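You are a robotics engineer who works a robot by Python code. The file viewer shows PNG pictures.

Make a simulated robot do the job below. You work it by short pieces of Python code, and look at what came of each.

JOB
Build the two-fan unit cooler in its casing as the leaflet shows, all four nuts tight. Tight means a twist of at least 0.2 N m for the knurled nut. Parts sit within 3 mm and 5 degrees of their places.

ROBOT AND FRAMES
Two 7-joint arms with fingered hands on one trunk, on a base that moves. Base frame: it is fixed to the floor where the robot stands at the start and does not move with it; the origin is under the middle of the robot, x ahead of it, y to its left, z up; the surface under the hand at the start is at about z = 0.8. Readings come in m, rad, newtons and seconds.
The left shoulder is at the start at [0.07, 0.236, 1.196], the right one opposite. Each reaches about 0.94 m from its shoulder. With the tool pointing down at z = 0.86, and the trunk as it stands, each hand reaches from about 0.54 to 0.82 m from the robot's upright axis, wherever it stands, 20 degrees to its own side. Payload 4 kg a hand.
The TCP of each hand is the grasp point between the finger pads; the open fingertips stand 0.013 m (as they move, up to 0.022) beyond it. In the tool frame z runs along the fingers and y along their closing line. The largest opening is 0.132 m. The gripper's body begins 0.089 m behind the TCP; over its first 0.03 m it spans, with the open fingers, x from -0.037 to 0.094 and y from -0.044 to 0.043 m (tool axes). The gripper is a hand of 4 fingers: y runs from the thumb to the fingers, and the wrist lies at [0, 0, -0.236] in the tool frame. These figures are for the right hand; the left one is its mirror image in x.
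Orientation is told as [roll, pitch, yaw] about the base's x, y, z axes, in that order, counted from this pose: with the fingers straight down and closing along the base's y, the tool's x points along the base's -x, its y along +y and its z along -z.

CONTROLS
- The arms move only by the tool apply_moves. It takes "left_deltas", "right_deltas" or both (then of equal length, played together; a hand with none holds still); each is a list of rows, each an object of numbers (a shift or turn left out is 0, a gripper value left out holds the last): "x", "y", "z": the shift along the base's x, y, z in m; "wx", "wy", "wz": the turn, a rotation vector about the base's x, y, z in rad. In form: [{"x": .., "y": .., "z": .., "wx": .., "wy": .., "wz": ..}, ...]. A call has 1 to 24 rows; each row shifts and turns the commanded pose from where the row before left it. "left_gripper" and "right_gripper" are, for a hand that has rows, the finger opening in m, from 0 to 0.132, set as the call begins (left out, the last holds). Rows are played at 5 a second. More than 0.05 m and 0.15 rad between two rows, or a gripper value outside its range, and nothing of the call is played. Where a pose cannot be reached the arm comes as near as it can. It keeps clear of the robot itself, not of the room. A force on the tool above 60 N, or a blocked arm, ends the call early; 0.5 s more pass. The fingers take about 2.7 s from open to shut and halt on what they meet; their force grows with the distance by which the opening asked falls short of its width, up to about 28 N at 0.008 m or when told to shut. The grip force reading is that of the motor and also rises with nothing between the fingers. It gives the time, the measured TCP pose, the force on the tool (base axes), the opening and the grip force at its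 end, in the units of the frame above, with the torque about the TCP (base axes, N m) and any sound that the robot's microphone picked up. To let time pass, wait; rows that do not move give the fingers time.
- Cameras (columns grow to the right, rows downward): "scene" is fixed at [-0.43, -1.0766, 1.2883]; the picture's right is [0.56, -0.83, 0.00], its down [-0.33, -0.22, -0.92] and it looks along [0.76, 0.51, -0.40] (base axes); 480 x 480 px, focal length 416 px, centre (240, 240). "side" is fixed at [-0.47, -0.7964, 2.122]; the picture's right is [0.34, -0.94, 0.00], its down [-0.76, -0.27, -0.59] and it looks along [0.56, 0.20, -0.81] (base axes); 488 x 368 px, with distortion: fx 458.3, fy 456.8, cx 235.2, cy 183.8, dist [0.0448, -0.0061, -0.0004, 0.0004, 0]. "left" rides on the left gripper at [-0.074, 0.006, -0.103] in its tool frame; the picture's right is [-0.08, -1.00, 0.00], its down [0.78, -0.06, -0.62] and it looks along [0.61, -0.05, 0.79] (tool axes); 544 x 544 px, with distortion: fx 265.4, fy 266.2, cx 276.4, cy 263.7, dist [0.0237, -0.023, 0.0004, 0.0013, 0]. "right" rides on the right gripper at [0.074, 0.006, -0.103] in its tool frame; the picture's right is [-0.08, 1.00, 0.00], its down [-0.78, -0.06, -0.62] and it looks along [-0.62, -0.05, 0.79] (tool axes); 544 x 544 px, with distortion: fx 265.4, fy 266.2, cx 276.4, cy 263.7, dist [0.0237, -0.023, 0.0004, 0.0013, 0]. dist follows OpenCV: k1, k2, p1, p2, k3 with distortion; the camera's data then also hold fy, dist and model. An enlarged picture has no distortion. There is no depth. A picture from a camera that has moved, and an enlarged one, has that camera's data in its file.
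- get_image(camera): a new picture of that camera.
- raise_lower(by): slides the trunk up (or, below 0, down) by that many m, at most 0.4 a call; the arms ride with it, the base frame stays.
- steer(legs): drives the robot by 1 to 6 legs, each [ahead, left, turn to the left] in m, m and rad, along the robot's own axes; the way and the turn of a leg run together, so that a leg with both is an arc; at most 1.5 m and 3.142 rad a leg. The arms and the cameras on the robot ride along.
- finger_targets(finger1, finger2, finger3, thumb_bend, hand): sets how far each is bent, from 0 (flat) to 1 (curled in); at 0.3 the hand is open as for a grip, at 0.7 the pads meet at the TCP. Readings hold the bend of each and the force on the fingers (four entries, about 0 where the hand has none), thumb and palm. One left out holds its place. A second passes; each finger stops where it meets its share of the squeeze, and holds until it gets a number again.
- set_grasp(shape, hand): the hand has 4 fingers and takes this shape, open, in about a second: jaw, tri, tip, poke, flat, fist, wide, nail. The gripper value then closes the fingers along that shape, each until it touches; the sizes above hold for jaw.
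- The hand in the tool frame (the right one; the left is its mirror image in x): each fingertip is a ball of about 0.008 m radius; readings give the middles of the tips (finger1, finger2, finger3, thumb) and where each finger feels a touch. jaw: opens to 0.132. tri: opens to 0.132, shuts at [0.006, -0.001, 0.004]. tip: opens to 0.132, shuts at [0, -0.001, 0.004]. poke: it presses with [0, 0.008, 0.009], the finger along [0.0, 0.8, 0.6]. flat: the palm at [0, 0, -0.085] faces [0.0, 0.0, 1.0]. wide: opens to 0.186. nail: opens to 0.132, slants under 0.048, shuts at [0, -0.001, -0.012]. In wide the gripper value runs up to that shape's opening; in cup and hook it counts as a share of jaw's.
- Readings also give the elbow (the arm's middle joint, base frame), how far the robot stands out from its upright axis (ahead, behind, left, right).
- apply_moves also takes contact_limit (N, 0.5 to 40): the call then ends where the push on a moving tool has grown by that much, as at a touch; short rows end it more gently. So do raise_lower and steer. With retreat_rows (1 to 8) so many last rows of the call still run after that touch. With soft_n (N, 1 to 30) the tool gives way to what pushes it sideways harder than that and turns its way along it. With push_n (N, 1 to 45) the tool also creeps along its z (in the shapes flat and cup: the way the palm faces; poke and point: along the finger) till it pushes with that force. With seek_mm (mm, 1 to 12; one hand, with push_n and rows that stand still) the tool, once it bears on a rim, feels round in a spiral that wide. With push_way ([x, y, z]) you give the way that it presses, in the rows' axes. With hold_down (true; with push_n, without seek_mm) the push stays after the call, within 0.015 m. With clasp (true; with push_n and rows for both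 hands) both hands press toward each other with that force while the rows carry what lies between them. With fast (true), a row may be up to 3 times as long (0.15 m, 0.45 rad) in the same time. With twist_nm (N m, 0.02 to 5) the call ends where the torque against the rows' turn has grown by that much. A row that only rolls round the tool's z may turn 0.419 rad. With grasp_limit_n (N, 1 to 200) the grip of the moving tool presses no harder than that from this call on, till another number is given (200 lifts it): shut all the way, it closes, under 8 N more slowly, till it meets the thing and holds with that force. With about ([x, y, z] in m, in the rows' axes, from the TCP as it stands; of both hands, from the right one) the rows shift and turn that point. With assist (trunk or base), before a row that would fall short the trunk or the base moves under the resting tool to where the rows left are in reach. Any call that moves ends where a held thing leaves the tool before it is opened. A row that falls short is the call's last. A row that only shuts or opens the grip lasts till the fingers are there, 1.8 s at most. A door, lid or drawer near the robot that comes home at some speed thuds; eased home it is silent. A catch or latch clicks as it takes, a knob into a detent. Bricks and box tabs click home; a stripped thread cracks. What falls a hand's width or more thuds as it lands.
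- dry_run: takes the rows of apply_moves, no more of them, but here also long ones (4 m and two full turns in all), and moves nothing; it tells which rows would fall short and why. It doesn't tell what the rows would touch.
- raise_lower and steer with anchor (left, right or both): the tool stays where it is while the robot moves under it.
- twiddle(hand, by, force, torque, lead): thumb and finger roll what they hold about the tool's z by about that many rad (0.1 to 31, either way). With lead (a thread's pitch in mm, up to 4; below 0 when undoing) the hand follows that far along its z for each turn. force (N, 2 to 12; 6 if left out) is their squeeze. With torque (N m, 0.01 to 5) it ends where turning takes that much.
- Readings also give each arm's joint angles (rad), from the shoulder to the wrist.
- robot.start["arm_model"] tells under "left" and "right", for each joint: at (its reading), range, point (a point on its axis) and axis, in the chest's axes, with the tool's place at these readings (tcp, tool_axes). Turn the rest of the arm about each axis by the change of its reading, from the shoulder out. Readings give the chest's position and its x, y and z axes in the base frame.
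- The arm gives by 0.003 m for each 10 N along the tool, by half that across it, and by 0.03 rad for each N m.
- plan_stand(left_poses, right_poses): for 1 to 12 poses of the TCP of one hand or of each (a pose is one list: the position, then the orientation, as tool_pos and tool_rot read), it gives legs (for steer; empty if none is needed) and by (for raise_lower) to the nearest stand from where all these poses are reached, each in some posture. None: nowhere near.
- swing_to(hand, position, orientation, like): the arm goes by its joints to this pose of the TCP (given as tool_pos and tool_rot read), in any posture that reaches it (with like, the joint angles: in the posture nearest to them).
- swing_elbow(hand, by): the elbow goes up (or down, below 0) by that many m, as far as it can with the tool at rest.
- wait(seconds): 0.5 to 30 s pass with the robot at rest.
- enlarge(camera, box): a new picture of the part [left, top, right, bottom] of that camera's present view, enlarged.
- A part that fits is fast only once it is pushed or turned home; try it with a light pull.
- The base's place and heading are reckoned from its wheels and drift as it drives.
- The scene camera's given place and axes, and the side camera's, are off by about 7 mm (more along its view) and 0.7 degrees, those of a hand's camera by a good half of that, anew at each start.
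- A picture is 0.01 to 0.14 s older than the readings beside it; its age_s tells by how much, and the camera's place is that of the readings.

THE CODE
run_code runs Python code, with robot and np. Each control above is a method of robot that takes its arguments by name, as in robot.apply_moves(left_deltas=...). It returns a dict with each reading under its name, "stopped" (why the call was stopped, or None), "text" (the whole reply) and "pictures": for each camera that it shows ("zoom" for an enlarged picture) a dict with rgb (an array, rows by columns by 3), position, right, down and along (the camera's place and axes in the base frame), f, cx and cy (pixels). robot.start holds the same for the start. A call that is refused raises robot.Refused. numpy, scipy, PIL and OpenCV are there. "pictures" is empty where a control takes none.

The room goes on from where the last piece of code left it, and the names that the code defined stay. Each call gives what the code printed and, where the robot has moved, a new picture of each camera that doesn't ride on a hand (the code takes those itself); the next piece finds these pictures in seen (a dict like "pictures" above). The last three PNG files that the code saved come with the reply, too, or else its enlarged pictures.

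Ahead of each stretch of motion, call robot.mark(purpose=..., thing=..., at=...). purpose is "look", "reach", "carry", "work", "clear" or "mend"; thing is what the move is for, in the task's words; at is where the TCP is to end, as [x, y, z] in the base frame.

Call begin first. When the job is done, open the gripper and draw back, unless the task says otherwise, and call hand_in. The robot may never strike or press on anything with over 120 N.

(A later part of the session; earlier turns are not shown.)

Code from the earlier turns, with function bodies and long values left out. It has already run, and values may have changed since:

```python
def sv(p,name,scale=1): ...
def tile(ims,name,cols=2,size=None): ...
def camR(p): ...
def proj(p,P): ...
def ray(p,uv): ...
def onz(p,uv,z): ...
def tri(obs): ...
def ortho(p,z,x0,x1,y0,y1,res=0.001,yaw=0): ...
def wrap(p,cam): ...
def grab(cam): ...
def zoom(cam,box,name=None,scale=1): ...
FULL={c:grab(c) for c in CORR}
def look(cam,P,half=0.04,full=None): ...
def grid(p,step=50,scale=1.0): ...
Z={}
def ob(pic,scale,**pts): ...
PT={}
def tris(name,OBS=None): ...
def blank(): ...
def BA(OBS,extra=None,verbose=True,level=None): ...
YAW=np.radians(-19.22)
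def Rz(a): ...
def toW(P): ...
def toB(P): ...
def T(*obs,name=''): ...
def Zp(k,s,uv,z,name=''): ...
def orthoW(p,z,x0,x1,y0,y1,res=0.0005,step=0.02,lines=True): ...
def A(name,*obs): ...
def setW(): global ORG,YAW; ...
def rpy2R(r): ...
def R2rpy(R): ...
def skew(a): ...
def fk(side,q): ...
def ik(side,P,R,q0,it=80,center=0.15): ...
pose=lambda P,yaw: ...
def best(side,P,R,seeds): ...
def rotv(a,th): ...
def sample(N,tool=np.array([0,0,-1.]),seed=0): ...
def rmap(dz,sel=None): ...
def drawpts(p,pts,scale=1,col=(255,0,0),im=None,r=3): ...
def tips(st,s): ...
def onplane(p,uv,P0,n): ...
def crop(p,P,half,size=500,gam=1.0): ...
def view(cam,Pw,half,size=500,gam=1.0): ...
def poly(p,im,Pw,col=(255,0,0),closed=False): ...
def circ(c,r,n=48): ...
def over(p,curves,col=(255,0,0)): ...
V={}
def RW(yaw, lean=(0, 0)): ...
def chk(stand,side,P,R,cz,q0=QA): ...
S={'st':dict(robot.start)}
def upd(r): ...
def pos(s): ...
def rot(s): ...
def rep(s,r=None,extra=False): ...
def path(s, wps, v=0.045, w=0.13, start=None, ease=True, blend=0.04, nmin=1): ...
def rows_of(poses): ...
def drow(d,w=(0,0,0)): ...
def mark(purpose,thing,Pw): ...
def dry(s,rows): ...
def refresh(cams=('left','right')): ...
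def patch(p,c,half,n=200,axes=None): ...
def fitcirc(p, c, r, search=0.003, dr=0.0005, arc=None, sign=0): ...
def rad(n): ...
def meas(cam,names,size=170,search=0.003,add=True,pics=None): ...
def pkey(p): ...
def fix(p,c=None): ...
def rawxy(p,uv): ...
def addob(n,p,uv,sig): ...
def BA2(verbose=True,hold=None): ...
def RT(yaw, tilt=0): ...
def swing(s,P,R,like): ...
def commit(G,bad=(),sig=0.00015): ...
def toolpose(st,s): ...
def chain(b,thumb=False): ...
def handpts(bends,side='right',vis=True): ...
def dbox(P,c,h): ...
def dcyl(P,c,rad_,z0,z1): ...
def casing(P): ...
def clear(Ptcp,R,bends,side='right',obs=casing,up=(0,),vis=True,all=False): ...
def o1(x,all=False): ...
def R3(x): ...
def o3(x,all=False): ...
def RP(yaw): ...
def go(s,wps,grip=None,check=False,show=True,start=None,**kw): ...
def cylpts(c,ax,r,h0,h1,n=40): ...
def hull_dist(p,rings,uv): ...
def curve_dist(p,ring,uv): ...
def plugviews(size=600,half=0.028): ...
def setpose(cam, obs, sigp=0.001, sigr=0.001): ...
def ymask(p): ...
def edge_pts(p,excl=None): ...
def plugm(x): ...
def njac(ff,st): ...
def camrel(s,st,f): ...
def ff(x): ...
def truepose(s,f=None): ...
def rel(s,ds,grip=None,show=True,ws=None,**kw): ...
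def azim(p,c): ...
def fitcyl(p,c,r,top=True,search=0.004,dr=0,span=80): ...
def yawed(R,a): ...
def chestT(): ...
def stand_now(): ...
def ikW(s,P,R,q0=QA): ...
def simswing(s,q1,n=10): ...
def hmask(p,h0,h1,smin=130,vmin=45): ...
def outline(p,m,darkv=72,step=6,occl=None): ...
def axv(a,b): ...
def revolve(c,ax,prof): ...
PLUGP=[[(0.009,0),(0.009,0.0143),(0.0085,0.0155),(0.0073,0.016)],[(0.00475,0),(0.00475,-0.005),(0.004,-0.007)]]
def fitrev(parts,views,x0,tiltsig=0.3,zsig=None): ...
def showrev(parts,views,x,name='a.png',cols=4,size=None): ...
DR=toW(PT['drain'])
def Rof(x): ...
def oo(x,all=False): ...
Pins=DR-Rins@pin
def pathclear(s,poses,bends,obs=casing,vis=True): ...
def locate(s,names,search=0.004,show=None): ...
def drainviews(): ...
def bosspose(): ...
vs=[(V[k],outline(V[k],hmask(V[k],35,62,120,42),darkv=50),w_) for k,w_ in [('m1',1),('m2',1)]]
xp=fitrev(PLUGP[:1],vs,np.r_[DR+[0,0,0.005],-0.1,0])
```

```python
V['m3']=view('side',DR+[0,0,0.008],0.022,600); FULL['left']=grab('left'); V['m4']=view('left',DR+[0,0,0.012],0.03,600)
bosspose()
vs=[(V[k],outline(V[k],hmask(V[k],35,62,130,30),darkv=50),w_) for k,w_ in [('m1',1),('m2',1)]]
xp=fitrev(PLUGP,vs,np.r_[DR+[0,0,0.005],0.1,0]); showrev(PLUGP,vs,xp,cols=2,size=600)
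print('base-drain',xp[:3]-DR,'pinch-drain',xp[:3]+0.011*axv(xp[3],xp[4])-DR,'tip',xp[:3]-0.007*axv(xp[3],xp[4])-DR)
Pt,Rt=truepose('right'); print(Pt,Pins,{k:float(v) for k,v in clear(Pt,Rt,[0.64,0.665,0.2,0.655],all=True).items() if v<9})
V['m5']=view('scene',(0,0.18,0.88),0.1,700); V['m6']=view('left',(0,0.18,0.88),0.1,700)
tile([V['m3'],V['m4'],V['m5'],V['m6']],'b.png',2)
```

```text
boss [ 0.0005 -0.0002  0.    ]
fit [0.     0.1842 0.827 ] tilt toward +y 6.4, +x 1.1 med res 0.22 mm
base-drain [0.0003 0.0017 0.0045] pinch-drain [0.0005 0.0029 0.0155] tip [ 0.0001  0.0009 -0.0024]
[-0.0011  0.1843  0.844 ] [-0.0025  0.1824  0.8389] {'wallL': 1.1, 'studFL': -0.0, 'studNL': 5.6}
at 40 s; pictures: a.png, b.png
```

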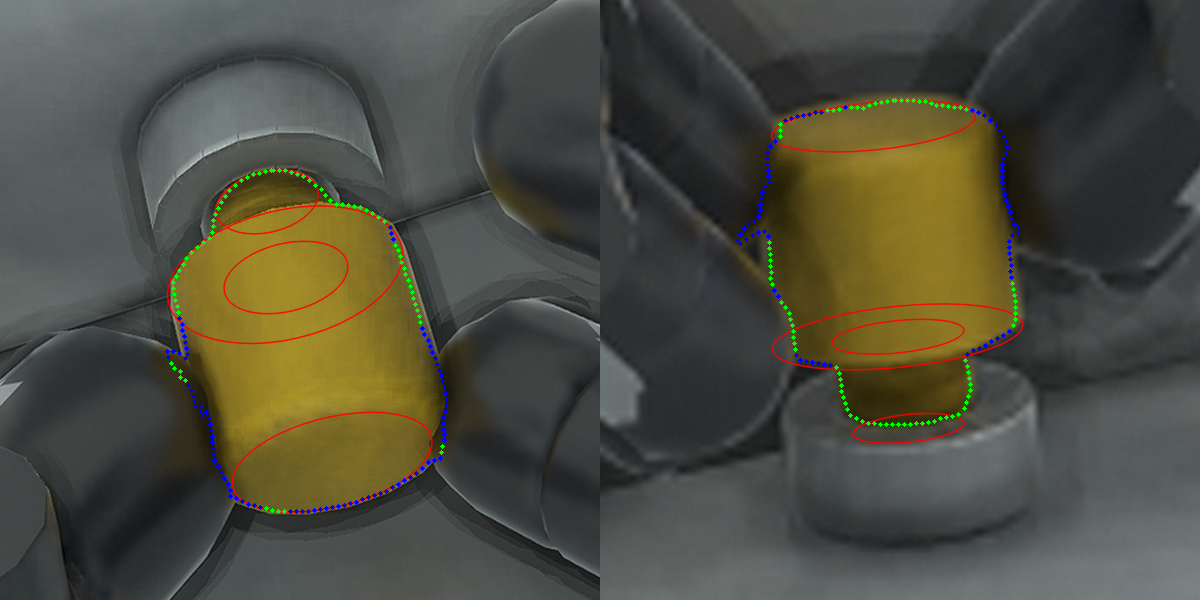

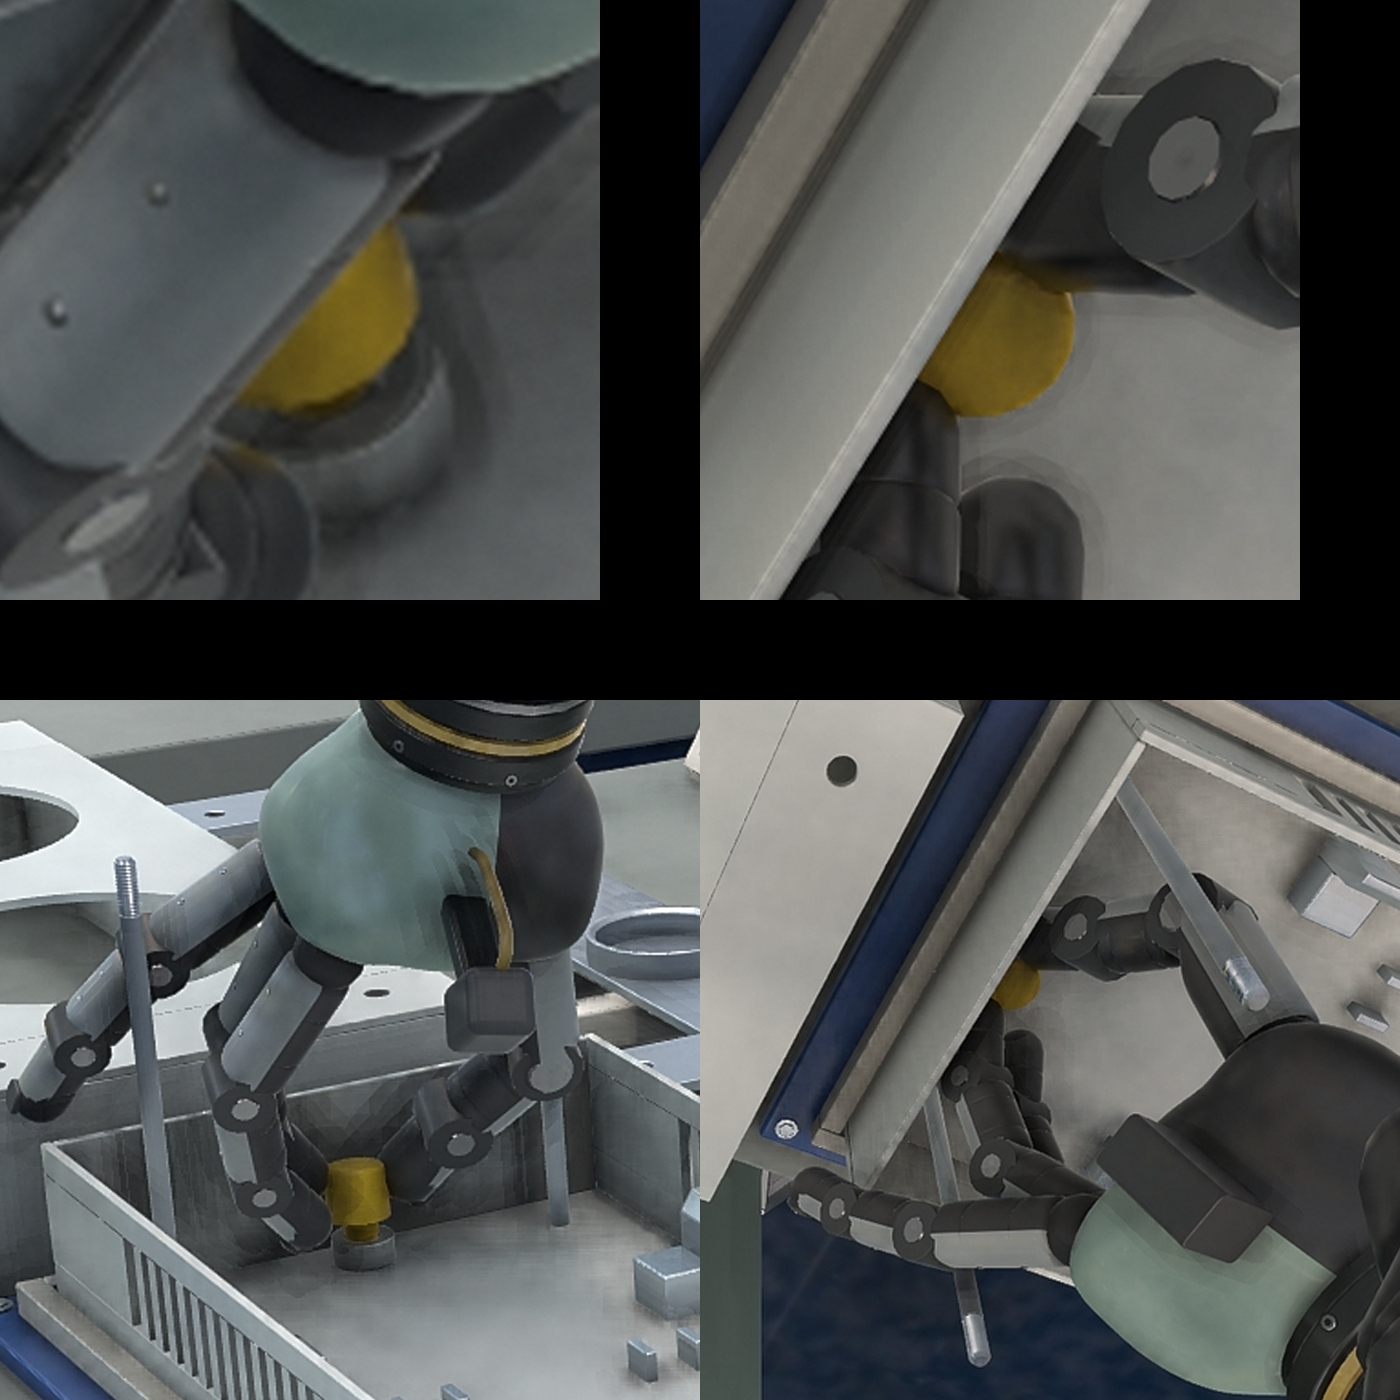

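```python
rel('right',[(-0.0003,-0.001,0),(-0.0003,-0.001,0),(0,0,0)]+[(0,0,-0.001)]*8,contact_limit=7,show=False); rep('right',extra=True)
refresh(['right']); drainviews()
```

```text
right t=42.7 pos [-0.0014  0.1817  0.842 ] yaw 82.0 lean (7.5,-23.1) F [-0.5 -0.1  0.7] T [0.02 0.05 0.  ] open 0.0306 grip 2.4 | stopped: stopped in row 9 (right hand): the force on the tool changed by as much as was asked; the commanded pose now lies on the row's line, as far along as the tool got
   q [-0.998, 2.379, 0.382, 2.32, -0.326, -0.012, 0.148] chest [0.0051, -0.0008, 1.2255] 
   bend [0.64, 0.68, 0.2, 0.63] ff [0.0, 3.5, 0.1, 0.1, 2.0, 0.0] tips [[0.0233, 0.0171, 0.0046], [-0.0001, 0.0108, 0.0055], [-0.0227, 0.0841, 0.0], [0.0002, -0.021, 0.003]]
   more: {'right_touch': [None, [0.0001, 0.0041, 0.005], None, [0.0001, -0.0129, 0.0054]], "right joints allow a turn about the tool's z of": [2.793, -3.142], 'stopped in row 9 (right hand)': "the force on the tool changed by as much as was asked; the commanded pose now lies on the row's line, as far along as the tool got"}
at 43 s; pictures: scene, side, a.png
```

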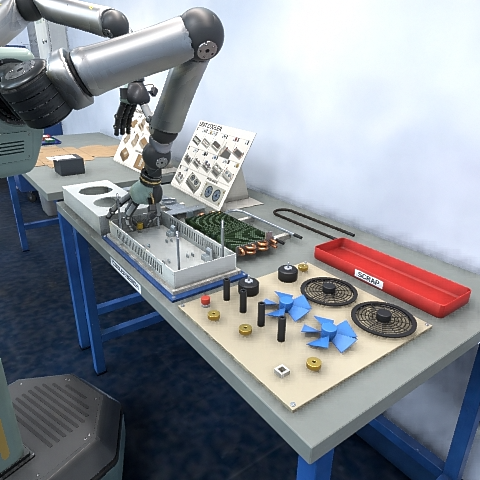

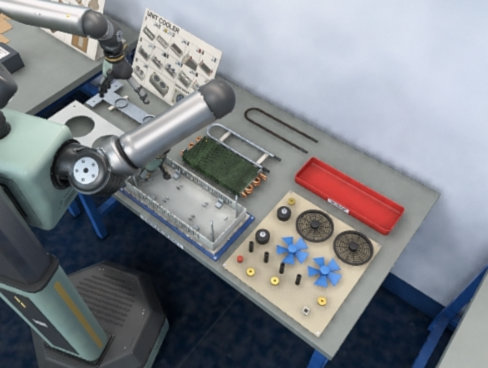

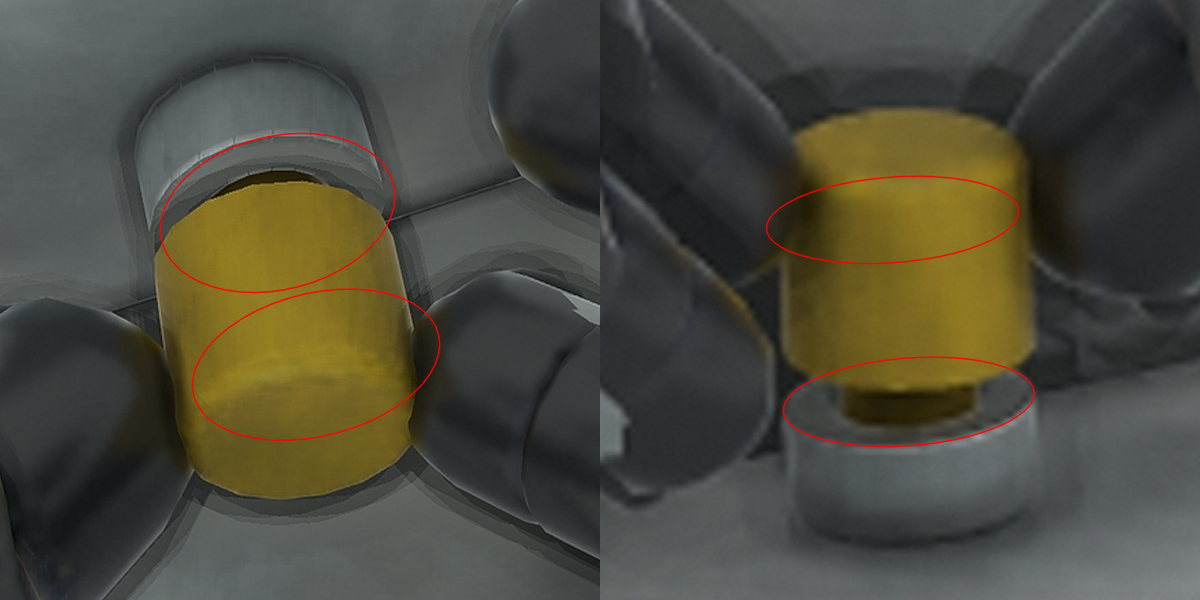

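```python
upd(robot.finger_targets(hand='right',finger2=0.735,thumb_bend=0.685)); rep('right',extra=True)
DOWN=[0,0,-1]
rel('right',[(-0.0005,0,0)]+[(0,0,0)]*5,push_n=12,push_way=DOWN,show=False); rep('right',extra=True)
refresh(['right']); drainviews()
```

```text
right t=43.7 pos [0.0006 0.1814 0.8423] yaw 81.8 lean (7.0,-23.2) F [ 2.1 -2.2  2.5] T [ 0.   -0.1  -0.03] open 0.0274 grip 8.7 | stopped: None
   q [-0.995, 2.379, 0.382, 2.318, -0.328, -0.016, 0.15] chest [0.0057, -0.0014, 1.2256] 
   bend [0.64, 0.67, 0.2, 0.68] ff [0.0, 7.0, 0.1, 0.0, 10.5, 0.1] tips [[0.0233, 0.0171, 0.0046], [-0.0003, 0.0131, 0.0057], [-0.0227, 0.0841, 0.0], [-0.0002, -0.0176, 0.0057]]
   more: {'left_mean force': [0.16, -0.06, 0.02], 'right_mean force': [1.87, -1.56, 1.8], 'right_touch': [None, [0.0005, 0.007, 0.0049], None, [0.0005, -0.0108, 0.0065]]}
right t=45.1 pos [-0.0005  0.1816  0.8403] yaw 81.9 lean (7.0,-23.4) F [ 4.8 -0.7 10.9] T [-0.02 -0.08 -0.03] open 0.0275 grip 10.5 | stopped: None
   q [-1.007, 2.381, 0.384, 2.313, -0.321, -0.021, 0.141] chest [0.0052, -0.0009, 1.2256] 
   bend [0.64, 0.67, 0.2, 0.68] ff [0.1, 8.8, 0.0, 0.1, 12.1, 0.0] tips [[0.0233, 0.0171, 0.0046], [-0.0004, 0.0117, 0.006], [-0.0227, 0.0841, 0.0], [-0.0002, -0.0176, 0.0057]]
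   more: {'left_mean force': [0.06, -0.23, -0.08], 'right_mean force': [4.12, -2.39, 8.55], 'right_touch': [None, [0.0006, 0.0065, 0.0048], None, [-0.0004, -0.0117, 0.0066]], "right joints allow a turn about the tool's z of": [2.793, -3.142]}
at 45 s; pictures: scene, side, a.png
```

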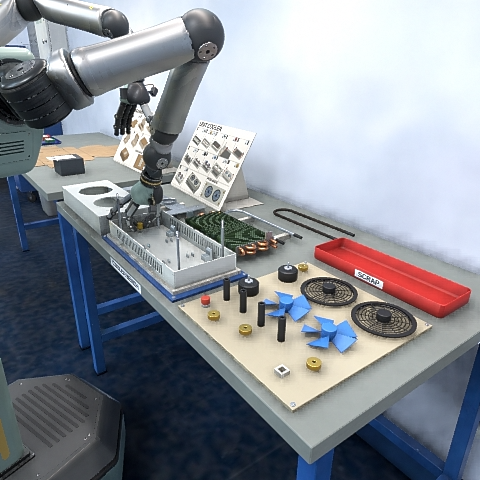

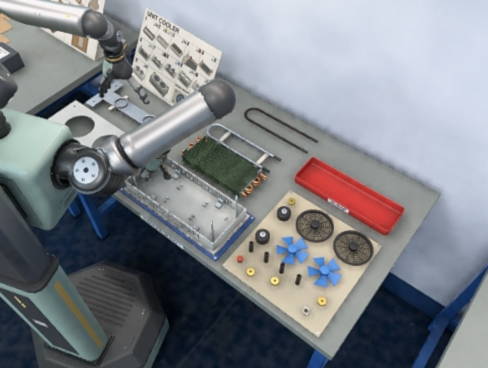

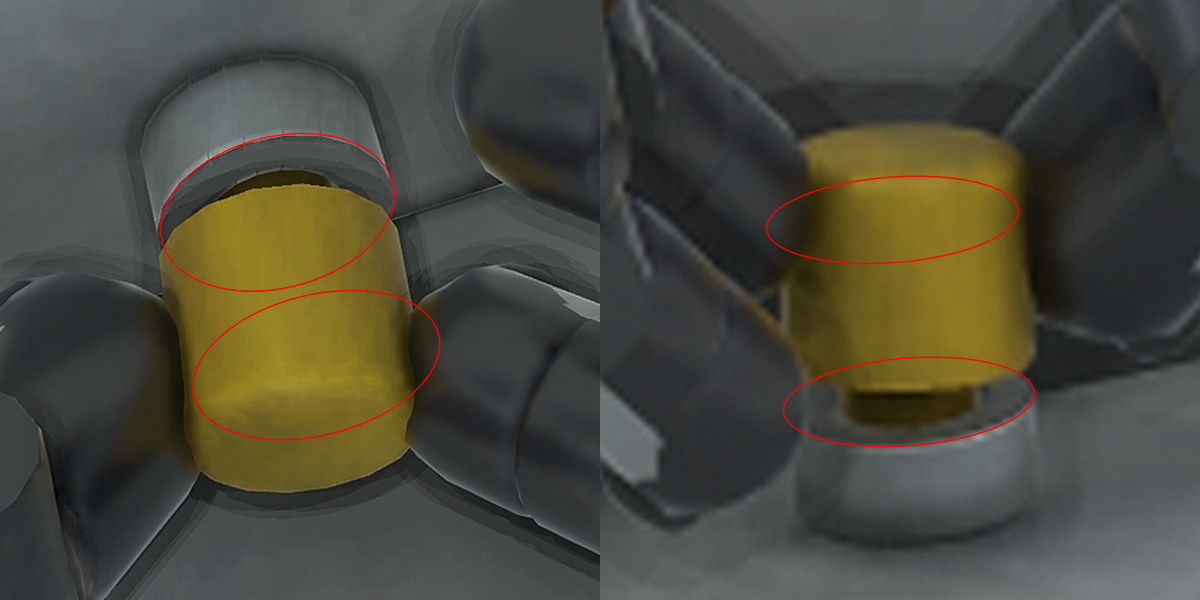

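```python
def plugfit():
    bosspose()
    vs=[(V[k],outline(V[k],hmask(V[k],35,62,130,30),darkv=50),w_) for k,w_ in [('m1',1),('m2',1)]]
    xp=fitrev(PLUGP,vs,np.r_[DR+[0,0,0.004],0.0,0]); 
    print('base-drain',xp[:3]-DR,'tip',xp[:3]-0.007*axv(xp[3],xp[4])-DR); return xp,vs
xp,vs=plugfit(); showrev(PLUGP,vs,xp,cols=2,size=600)
Pt,Rt=truepose('right'); print(Pt,{k:float(v) for k,v in clear(Pt,Rt,[0.64,0.675,0.2,0.655],all=True).items() if v<9})
print(S['last']['text'])
```

```text
boss [0.0002 0.0001 0.    ]
fit [0.0004 0.1824 0.8279] tilt toward +y -12.3, +x 1.4 med res 0.31 mm
base-drain [ 0.0006 -0.0001  0.0054] tip [ 0.0005  0.0014 -0.0014]
[-0.0005  0.1827  0.8406] {'floor': 8.2, 'wallL': 2.8, 'studFL': 1.5, 'wallN': 7.3, 'studNL': 4.6}
time: 45.1
left_tool_pos: [0.4793, -0.0705, 1.0841]
left_tool_rot: [0.002, 0.001, 0.0]
left_ft_force: [-0.8, 0.1, -0.6]
left_mean force: [0.06, -0.23, -0.08]
left_torque: [0.03, 0.02, 0.03]
left_opening: 0.1318
left_gripper_force: 0.0
left_shape: jaw
left_bend: [0.3, 0.3, 0.3, 0.3]
left_finger forces: [0.0, 0.0, 0.0, 0.1, 0.0, 0.0]
left_fingertips: [[-0.0227, 0.0743, 0.0049], [-0.0001, 0.0745, 0.0051], [0.0224, 0.0737, 0.0053], [0.0006, -0.0761, 0.0043]]
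left_joint angles: [2.285, -0.038, -1.944, 1.562, -1.171, 0.716, -1.532]
left_elbow: [0.3383, 0.1939, 1.4417]
right_tool_pos: [0.3721, -0.1618, 0.8403]
right_tool_rot: [0.207, -0.378, 1.016]
right_ft_force: [4.3, -2.2, 10.9]
right_mean force: [4.12, -2.39, 8.55]
right_torque: [-0.05, -0.07, -0.03]
right_opening: 0.0275
right_gripper_force: 10.5
right_shape: fingers
right_bend: [0.64, 0.67, 0.2, 0.68]
right_finger forces: [0.1, 8.8, 0.0, 0.1, 12.1, 0.0]
right_fingertips: [[0.0233, 0.0171, 0.0046], [-0.0004, 0.0117, 0.006], [-0.0227, 0.0841, 0.0], [-0.0002, -0.0176, 0.0057]]
right_touch: [-, [0.0006, 0.0065, 0.0048], -, [-0.0004, -0.0117, 0.0066]]
right_joint angles: [-1.007, 2.381, 0.384, 2.313, -0.321, -0.021, 0.141]
right_elbow: [0.3061, -0.4656, 1.3396]
right joints allow a turn about the tool's z of: [2.793, -3.142]
trunk travel left (down, up): [-0.705, 0.235]
robot x, y, heading: [0.0015, 0.0041, 0.001]
stands out: [0.58, 0.288, 0.298, 0.55]
chest position: [0.0052, -0.0009, 1.2256]
chest axes: [[1.0, 0.0, -0.0031], [0.0, 1.0, 0.0013], [0.0031, -0.0013, 1.0]]
at 45 s; pictures: a.png
```

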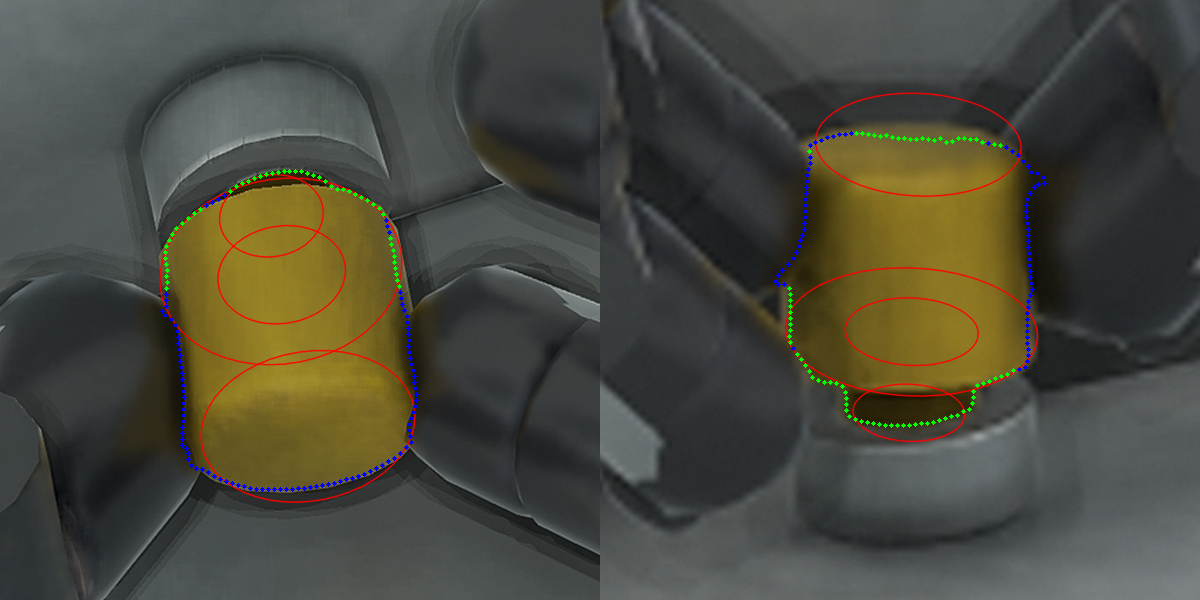

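```python
ab=[float(x) for x in Rz(YAW)@(DR-[0,0,0.002]-Pt)]
rel('right',[(0,-0.0002,0.0003)]*3,ws=[(0,np.radians(-1.25),0)]*3,about=ab,show=False); rep('right',extra=True)
r=rel('right',[(0,0,0)]*5,push_n=20,push_way=DOWN,seek_mm=2,show=False); rep('right',extra=True)
refresh(['right']); drainviews()
```

```text
right t=46.0 pos [-0.0017  0.1816  0.8393] yaw 81.7 lean (3.7,-23.1) F [2.7 1.5 7.6] T [ 0.03 -0.09  0.  ] open 0.0277 grip 9.7 | stopped: None
   q [-1.004, 2.379, 0.377, 2.358, -0.321, -0.12, 0.133] chest [0.0053, -0.0009, 1.2256] 
   bend [0.64, 0.67, 0.2, 0.68] ff [0.1, 8.2, 0.0, 0.1, 11.0, 0.0] tips [[0.0233, 0.0171, 0.0046], [-0.0004, 0.0117, 0.006], [-0.0227, 0.0841, 0.0], [-0.0002, -0.0176, 0.0057]]
   more: {'right_touch': [None, [-0.0006, 0.0066, 0.0047], None, [0.0004, -0.0103, 0.0075]], "right joints allow a turn about the tool's z of": [2.793, -3.142]}
right t=49.9 pos [-0.0006  0.1811  0.8334] yaw 81.9 lean (5.8,-22.9) F [-0.9 -0.6  4.3] T [-0.01 -0.03 -0.01] open 0.0265 grip 8.7 | stopped: stopped in row 5 (right hand): it sank and bears again, or is held from two sides; the commanded pose is now the measured one
   q [-1.028, 2.391, 0.386, 2.318, -0.319, -0.068, 0.138] chest [0.0033, -0.0017, 1.2244] 
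   bend [0.64, 0.67, 0.2, 0.68] ff [0.0, 9.0, 0.1, 0.0, 8.2, 0.0] tips [[0.0233, 0.0171, 0.0046], [-0.0004, 0.0134, 0.0064], [-0.0227, 0.0841, 0.0], [0.0, -0.0164, 0.0058]]
   more: {'left_mean force': [-0.07, 0.11, -0.02], 'right_mean force': [1.95, -0.88, 9.06], 'right_touch': [None, [0.0005, 0.0085, 0.0049], None, [0.0002, -0.0102, 0.0073]], "right joints allow a turn about the tool's z of": [2.793, -3.142], 'the right tool went since the first touch': [0.0015, -0.0004, -0.0067], 'heard': 'snap', 'stopped in row 5 (right hand)': 'it sank and bears again, or is held from two sides; the commanded pose is now the measured one'}
at 50 s; pictures: scene, side, a.png
```

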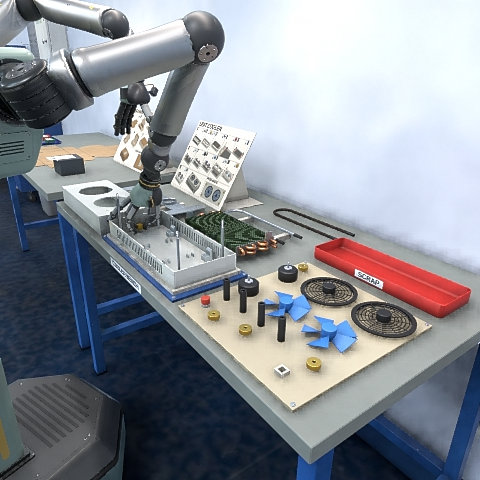

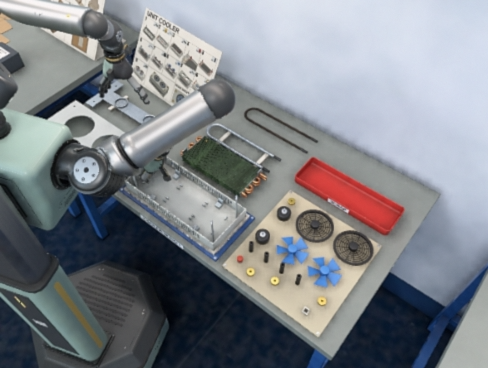

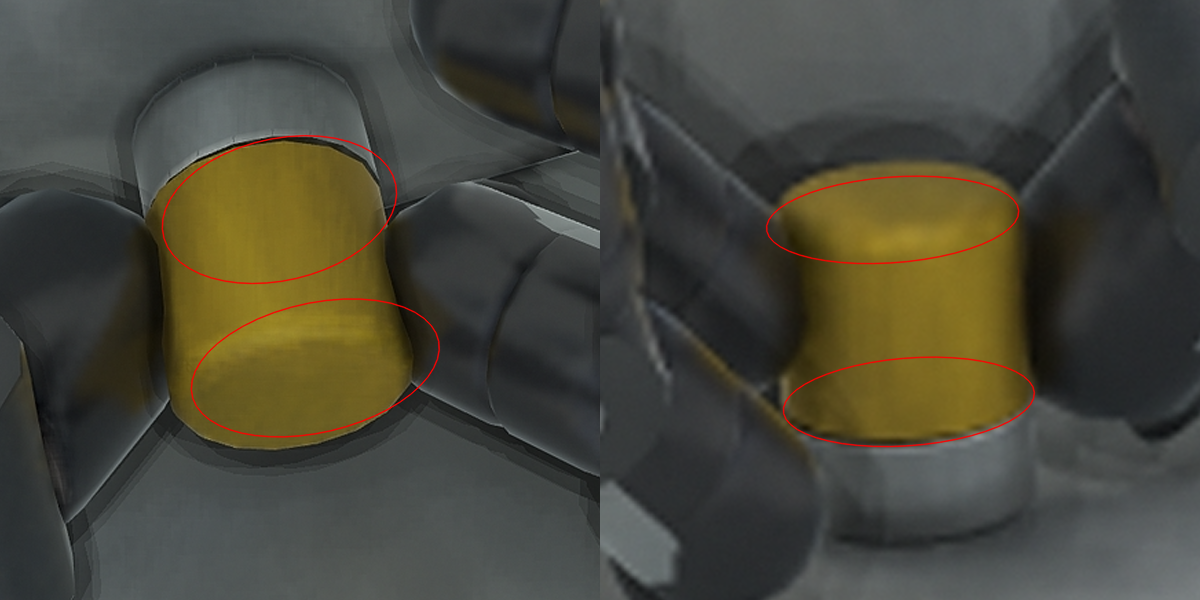

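```python
rel('right',[(0,0,0.001)]*3+[(0,0,0)]*2,contact_limit=8,show=False); rep('right',extra=True)
V['m2']=view('scene',DR+[0,0,0.008],0.022,400); sv(over(V['m2'],[circ(DR,0.009),circ(DR+[0,0,0.0143],0.009)]),'a.png')
```

```text
right t=51.0 pos [0.0002 0.1808 0.833 ] yaw 81.8 lean (5.7,-22.9) F [-0.8 -0.8 -3.3] T [-0.01 -0.01  0.04] open 0.0273 grip 7.4 | stopped: None
   q [-1.023, 2.389, 0.384, 2.321, -0.321, -0.07, 0.138] chest [0.0049, -0.002, 1.225] 
   bend [0.64, 0.67, 0.2, 0.68] ff [0.0, 7.8, 0.1, 0.0, 6.8, 0.0] tips [[0.0233, 0.0171, 0.0046], [-0.0004, 0.0134, 0.0064], [-0.0227, 0.0841, 0.0], [0.0, -0.0164, 0.0058]]
   more: {'left_mean force': [-0.33, -0.12, 0.5], 'right_mean force': [-1.19, 0.22, -3.49], 'right_touch': [None, [-0.0002, 0.009, 0.006], None, [-0.0003, -0.01, 0.007]], "right joints allow a turn about the tool's z of": [2.793, -3.142]}
at 51 s; pictures: scene, side, a.png
```

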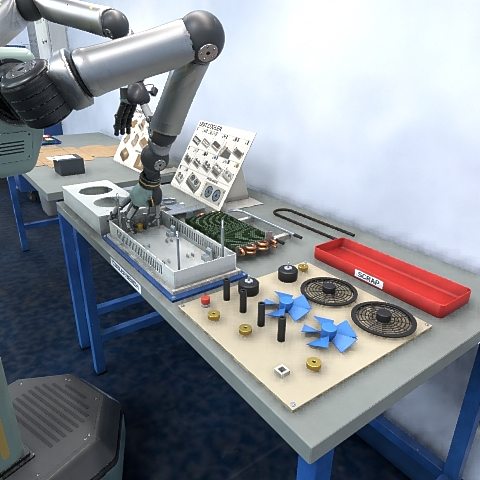

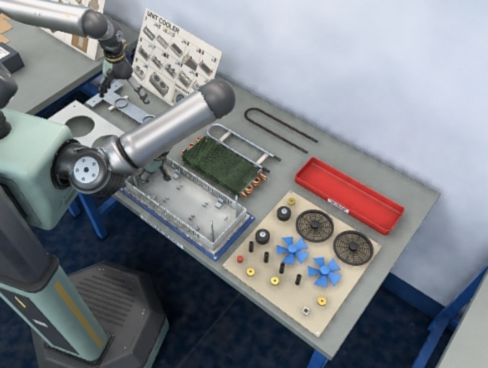

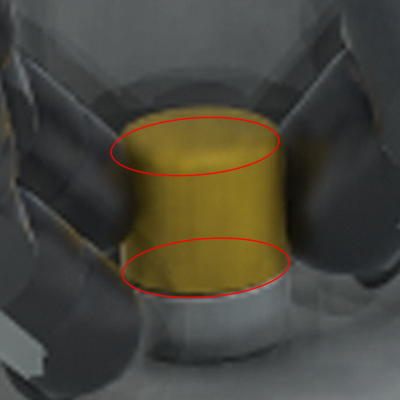

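```python
stand,cz=stand_now(); qn=np.array(S['st']['right_joint angles'])
for z in (1.30,1.34,1.36):
  for P in [(0.319,0,0.83),(0.319,0,0.90),(0.15,0,0.90),(0,0,0.89),(0,0,0.825)]:
    q,e,mg,pts=chk(stand,'right',P,RT(90),z,np.array([-0.5,2.3,0.3,1.8,-0.6,0.2,0])); print(z,P,'e %.4f'%e,np.round(q,2),np.round(mg[:6].min(),2))
mark('clear','yellow drain plug',pos('right')+[0,0,0.12])
upd(robot.finger_targets(hand='right',finger2=0.635,thumb_bend=0.63)); rep('right',extra=True)
upd(robot.raise_lower(by=0.12)); rep('right',extra=True)
refresh()
Z['hd']=look('side',toB((0.319,0,0.826)),0.19); 
o1_=orthoW(Z['hd'],0.8245,0.26,0.38,-0.18,0.18,res=0.0003,step=0.01)
sv(o1_,'a.png'); V['m2']=view('scene',DR+[0,0,0.008],0.022,400); sv(over(V['m2'],[circ(DR,0.009),circ(DR+[0,0,0.0143],0.009)]),'b.png')
for n in ['hFend','hNend','hFj','c1','c2','c7','c8']: print(n,toW(PT[n]))
```

```text
1.3 (0.319, 0, 0.83) e 0.1858 [-1.15  2.57  0.24  1.2  -0.4   0.55 -0.34] 0.0
1.3 (0.319, 0, 0.9) e 0.0571 [-1.15  2.57  0.31  1.24 -0.59  0.59 -0.44] 0.0
1.3 (0.15, 0, 0.9) e 0.0000 [-0.96  2.3   0.33  1.94 -0.74  0.13 -0.34] 0.2
1.3 (0, 0, 0.89) e 0.0000 [-0.88  2.17  0.21  2.39 -0.77 -0.23 -0.18] 0.12
1.3 (0, 0, 0.825) e 0.0000 [-1.14  2.26  0.22  2.26 -0.57 -0.32 -0.22] 0.01
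1.34 (0.319, 0, 0.83) e 0.2607 [-1.15  2.57  0.21  1.17 -0.32  0.53 -0.29] 0.0
1.34 (0.319, 0, 0.9) e 0.1298 [-1.15  2.57  0.26  1.22 -0.47  0.57 -0.38] 0.0
1.34 (0.15, 0, 0.9) e 0.0000 [-1.07  2.34  0.32  1.89 -0.65  0.09 -0.33] 0.08
1.34 (0, 0, 0.89) e 0.0000 [-1.04  2.22  0.22  2.32 -0.65 -0.29 -0.21] 0.11
1.34 (0, 0, 0.825) e 0.0852 [-1.15  2.43  0.13  2.18 -0.36 -0.33 -0.2 ] 0.0
1.36 (0.319, 0, 0.83) e 0.2979 [-1.15  2.57  0.2   1.16 -0.29  0.51 -0.28] 0.0
1.36 (0.319, 0, 0.9) e 0.1671 [-1.15  2.57  0.24  1.2  -0.42  0.56 -0.35] 0.0
1.36 (0.15, 0, 0.9) e 0.0000 [-1.13  2.36  0.31  1.85 -0.6   0.08 -0.33] 0.02
1.36 (0, 0, 0.89) e 0.0000 [-1.12  2.26  0.22  2.28 -0.59 -0.31 -0.22] 0.03
1.36 (0, 0, 0.825) e 0.1342 [-1.15  2.48  0.11  2.15 -0.29 -0.34 -0.18] 0.0
right t=52.3 pos [-0.0006  0.1828  0.8357] yaw 81.8 lean (5.5,-23.0) F [-0.2 -0.7  0.3] T [-0.01  0.02  0.04] open 0.0314 grip 0.1 | stopped: None
   q [-1.019, 2.388, 0.384, 2.323, -0.321, -0.066, 0.14] chest [0.0049, -0.0019, 1.2251] 
   bend [0.64, 0.63, 0.2, 0.62] ff [0.0, 0.1, 0.0, 0.0, 0.1, 0.0] tips [[0.0233, 0.0171, 0.0046], [-0.0001, 0.0204, 0.0056], [-0.0227, 0.0841, 0.0], [0.0002, -0.0226, 0.0032]]
   more: {'left_mean force': [-0.1, -0.17, 0.11], 'right_mean force': [-0.58, 0.0, -0.69]}
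right t=54.3 pos [0.0007 0.1826 0.954 ] yaw 81.8 lean (5.7,-22.8) F [ 0.5  0.2 -0.1] T [-0.03  0.01  0.02] open 0.0311 grip 0.1 | stopped: None
   q [-1.023, 2.391, 0.384, 2.32, -0.319, -0.068, 0.14] chest [0.0053, -0.0009, 1.3464] 
   bend [0.64, 0.63, 0.2, 0.63] ff [0.1, 0.0, 0.0, 0.0, 0.0, 0.0] tips [[0.0233, 0.0171, 0.0046], [-0.0001, 0.0197, 0.0063], [-0.0227, 0.0841, 0.0], [0.0002, -0.0226, 0.0032]]
hFend [ 0.3546 -0.1507  0.8239]
hNend [ 0.285  -0.1506  0.8239]
hFj [ 0.3538 -0.1201  0.8239]
c1 [0.0428 0.0595 0.8233]
c2 [0.0276 0.0596 0.8233]
c7 [-0.0277 -0.0607  0.8233]
c8 [-0.0427 -0.0605  0.8233]
at 54 s; pictures: scene, side, a.png, b.png
```

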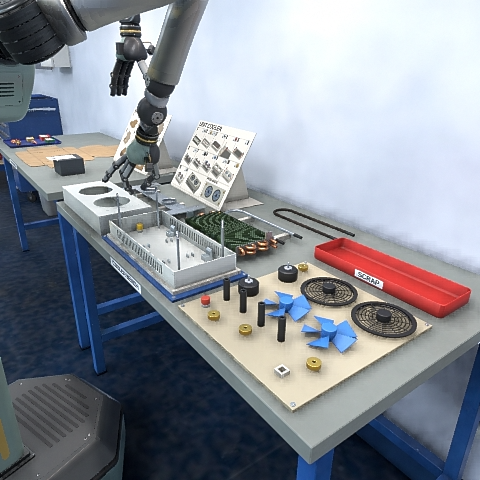

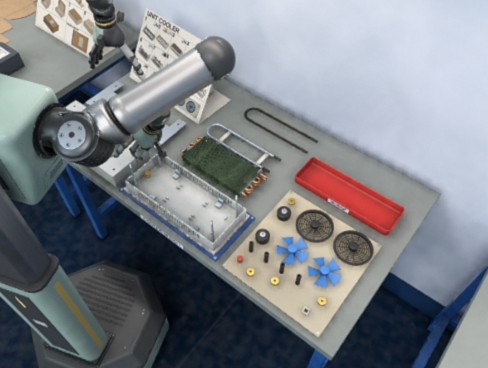

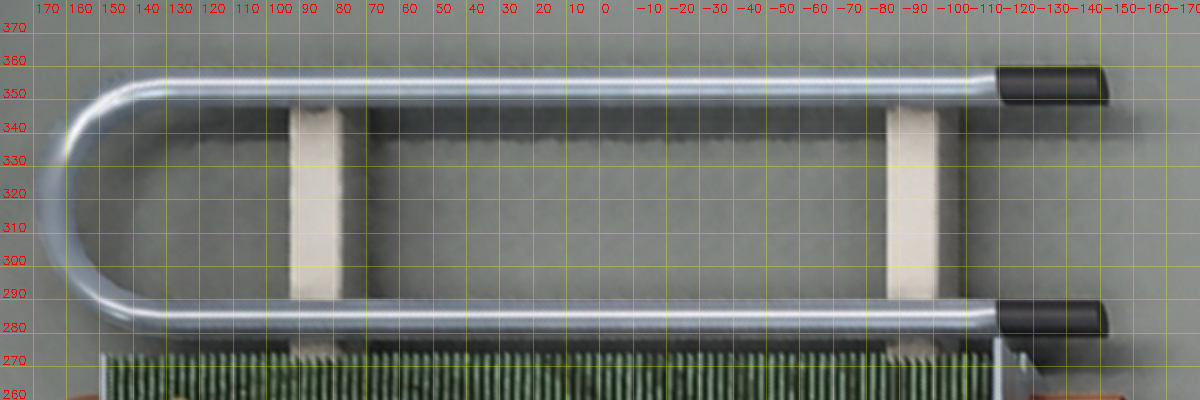

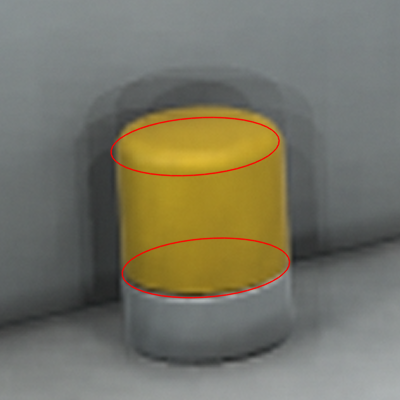

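```python
for P in [(0.3,-0.02,1.0),(0.25,-0.1,1.05)]:
    q,e,mg,pts=ikW('right',P,RT(90)); print(P,q,e,np.round(mg,2)); simswing('right',q)
Z['e1']=look('side',toB((0,-0.14,0.82)),0.07); Z['e2']=look('right',toB((0,-0.10,0.82)),0.09) if proj(fix(FULL['right']),toB((0,-0.1,0.82)))[0,1]>0 else Z['e1']
Z['e3']=look('side',toB((0.25,-0.1,0.845)),0.07)
tile([orthoW(Z['e1'],0.8233,-0.06,0.06,-0.18,-0.04,res=0.0002,step=0.01),orthoW(Z['e3'],0.8455,0.2,0.32,-0.18,-0.04,res=0.0002,step=0.01)],'a.png',2)
for n in ['coilFL','coilNL','coilNR','tabRf','tabRn','tabLf','tabLn','stub']: print(n,toW(PT[n]))
```

```text
(0.3, -0.02, 1.0) [ 1.7327  0.8838 -2.      1.2194 -1.3215  0.2024 -0.8958] 2.8657443918660624e-16 [1.23 1.29 0.57 1.18 0.14 1.8  8.1 ]
0.0 [-0.0018  0.1838  0.957 ] tilt 23 elbow [ 0.04 -0.12  1.46]
0.1 [0.1145 0.0759 0.9786] tilt 18 elbow [-0.01 -0.18  1.49]
0.2 [ 0.1745 -0.0313  0.9998] tilt 19 elbow [-0.06 -0.24  1.48]
0.3 [ 0.1908 -0.1133  0.9976] tilt 19 elbow [-0.1  -0.28  1.45]
0.4 [ 0.1856 -0.1536  0.9699] tilt 19 elbow [-0.13 -0.3   1.41]
0.5 [ 0.1781 -0.1503  0.9301] tilt 18 elbow [-0.13 -0.31  1.35]
0.6 [ 0.1782 -0.1152  0.896 ] tilt 18 elbow [-0.1  -0.3   1.31]
0.7 [ 0.189  -0.0684  0.8801] tilt 18 elbow [-0.06 -0.27  1.29]
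0.8 [ 0.2123 -0.0295  0.8885] tilt 16 elbow [-0.02 -0.23  1.29]
0.9 [ 0.2497 -0.0119  0.9253] tilt 10 elbow [ 0.02 -0.19  1.32]
code46:11: RuntimeWarning: invalid value encountered in arccos
  p,R,pts,ax=fk(s,q0+t*(q1-q0)); z=Rz(YAW).T@Rc@R[:,2]; print('%.1f'%t,toW(c+Rc@p),'tilt %.0f'%np.degrees(np.arccos(-z[2])),'elbow',np.round(toW(c+Rc@pts[3]),2))
1.0 [ 0.2986 -0.0199  0.9971] tilt nan elbow [ 0.05 -0.14  1.37]
(0.25, -0.1, 1.05) [ 1.936   1.1442 -2.0595  1.4498 -1.4385  0.1684 -0.9541] 1.827362680275395e-16 [1.03 1.42 0.51 1.06 0.03 1.84 8.05]
0.0 [-0.0018  0.1838  0.957 ] tilt 23 elbow [ 0.04 -0.12  1.46]
0.1 [0.1091 0.0762 0.9839] tilt 17 elbow [-0.01 -0.18  1.49]
0.2 [ 0.1676 -0.0297  1.0147] tilt 18 elbow [-0.06 -0.23  1.5 ]
0.3 [ 0.1841 -0.1135  1.0259] tilt 19 elbow [-0.11 -0.27  1.48]
0.4 [ 0.1791 -0.1614  1.0126] tilt 18 elbow [-0.14 -0.3   1.44]
0.5 [ 0.1707 -0.1707  0.9849] tilt 16 elbow [-0.15 -0.31  1.4 ]
0.6 [ 0.1691 -0.151   0.9586] tilt 15 elbow [-0.13 -0.31  1.35]
0.7 [ 0.177  -0.1189  0.9462] tilt 15 elbow [-0.1  -0.3   1.33]
0.8 [ 0.1941 -0.0922  0.9545] tilt 13 elbow [-0.06 -0.27  1.33]
0.9 [ 0.2194 -0.0838  0.987 ] tilt 8 elbow [-0.03 -0.25  1.35]
1.0 [ 0.2488 -0.1     1.0473] tilt nan elbow [-0.01 -0.22  1.39]
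coilFL [0.259  0.1362 0.8457]
coilNL [0.1303 0.1354 0.8458]
coilNR [ 0.1297 -0.1369  0.8458]
tabRf [ 0.2522 -0.137   0.8638]
tabRn [ 0.2287 -0.1366  0.8638]
tabLf [0.1604 0.1358 0.8638]
tabLn [0.1371 0.1358 0.8639]
stub [0.2411 0.11   0.8499]
at 54 s; pictures: a.png
```

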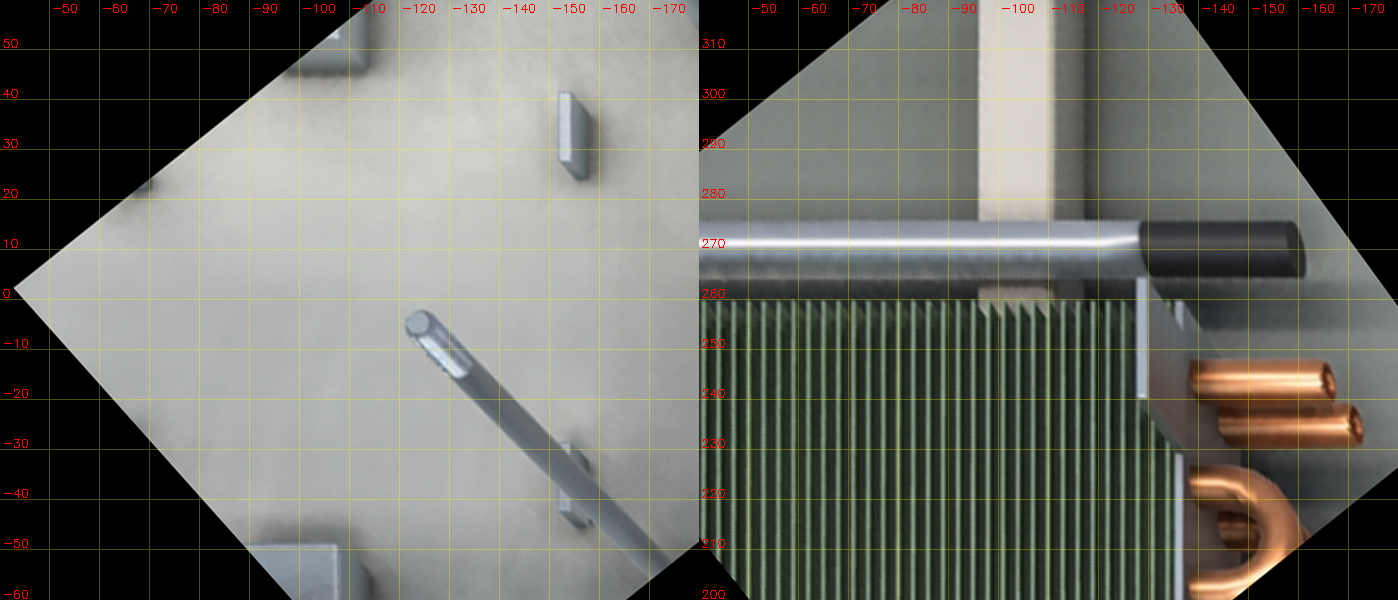

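```python
def swingclear(s,q1,bends,obs=casing,n=60):
    c,Rc=chestT(); q0=np.array(S['st'][s+'_joint angles']); best=(9,); zmin=9
    for t in np.linspace(0,1,n+1):
        p,R,pts,ax=fk(s,q0+t*(q1-q0)); P=toW(c+Rc@p); cl=clear(P,Rz(YAW).T@Rc@R,bends,side=s,obs=obs); zmin=min(zmin,P[2])
        if cl[0]<best[0]: best=(round(float(cl[0]),4),cl[1],int(cl[2]),round(t,2))
    return best,zmin
Ph=np.array([0.29,-0.03,1.03])
q,e,mg,pts=ikW('right',Ph,RT(90)); print(q,np.round(mg,2),swingclear('right',q,[0.64,0.63,0.2,0.63]))
mark('reach','heater',(0.321,0.012,0.831))
swing('right',Ph,RT(90),q)
print(dry('right',rows_of(path('right',[((0.322,0.012,0.88),RT(90)),((0.322,0.012,0.83),RT(90)),((0.322,0.012,0.9),RT(90)),((0,0.012,0.9),RT(90)),((0,0.012,0.825),RT(90))],v=0.04))))
refresh(['right']); sv(FULL['right'],'a.png',1.3)
```

```text
[ 1.8321  0.9267 -2.0502  1.2954 -1.3558  0.2253 -0.879 ] [1.13 1.33 0.52 1.22 0.11 1.78 8.12] ((0.0113, 'studFL', 71, np.float64(0.02)), np.float64(0.9020451860368338))
right t=60.8 pos [ 0.2895 -0.0295  1.0299] yaw 89.9 lean (-0.1,0.0) F [ 0.5 -0.3  0.6] T [-0.02  0.    0.04] open 0.0311 grip 0.0 | stopped: None
   q [1.848, 0.934, -2.039, 1.316, -1.374, 0.216, -0.866] chest [0.005, -0.0033, 1.3427] 
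   bend [0.64, 0.63, 0.2, 0.63] ff [0.0, 0.0, 0.0, 0.0, 0.0, 0.0] tips [[0.0233, 0.0171, 0.0046], [-0.0001, 0.0197, 0.0063], [-0.0227, 0.0841, 0.0], [0.0002, -0.0226, 0.0032]]
every row is in reach
at 61 s; pictures: scene, side, a.png
```

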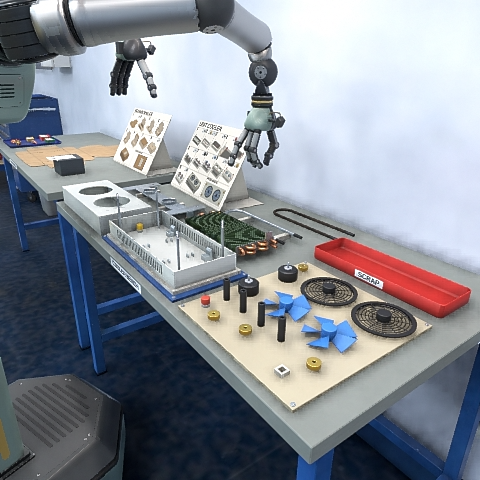

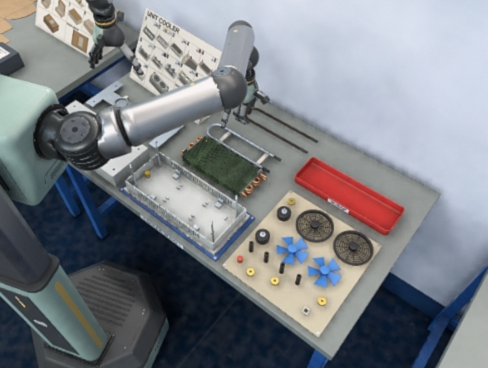

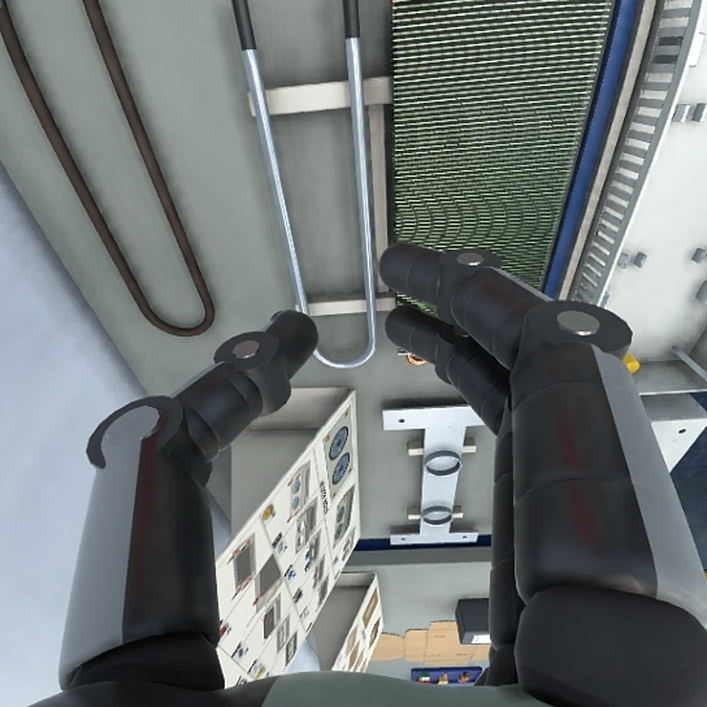

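```python
PT['brFR']=toB((0.2541,0.2712,toW(PT['brNR'])[2])); PT['brFL']=toB((0.2548,0.6272,toW(PT['brNR'])[2]))
G={}; G['right'],ims=meas('right',['brNR','brFR','brNL','brFL'],search=0.005); tile(ims,'a.png',4)
V['g1']=view('right',(0.28,-0.09,0.82),0.04,700); V['g2']=view('side',(0.28,-0.09,0.82),0.04,700); V['g3']=view('scene',(0.28,-0.12,0.82),0.04,700); V['g4']=view('right',(0.28,0.07,0.82),0.04,700)
tile([V['g1'],V['g2'],V['g3'],V['g4']],'b.png',2,600)
```

```text
right brNR [-4.8 -5.7]; right brFR [2.2 3. ]; right brNL [1.4 4.7]; right brFL [1.8 5.5];
at 61 s; pictures: a.png, b.png
```

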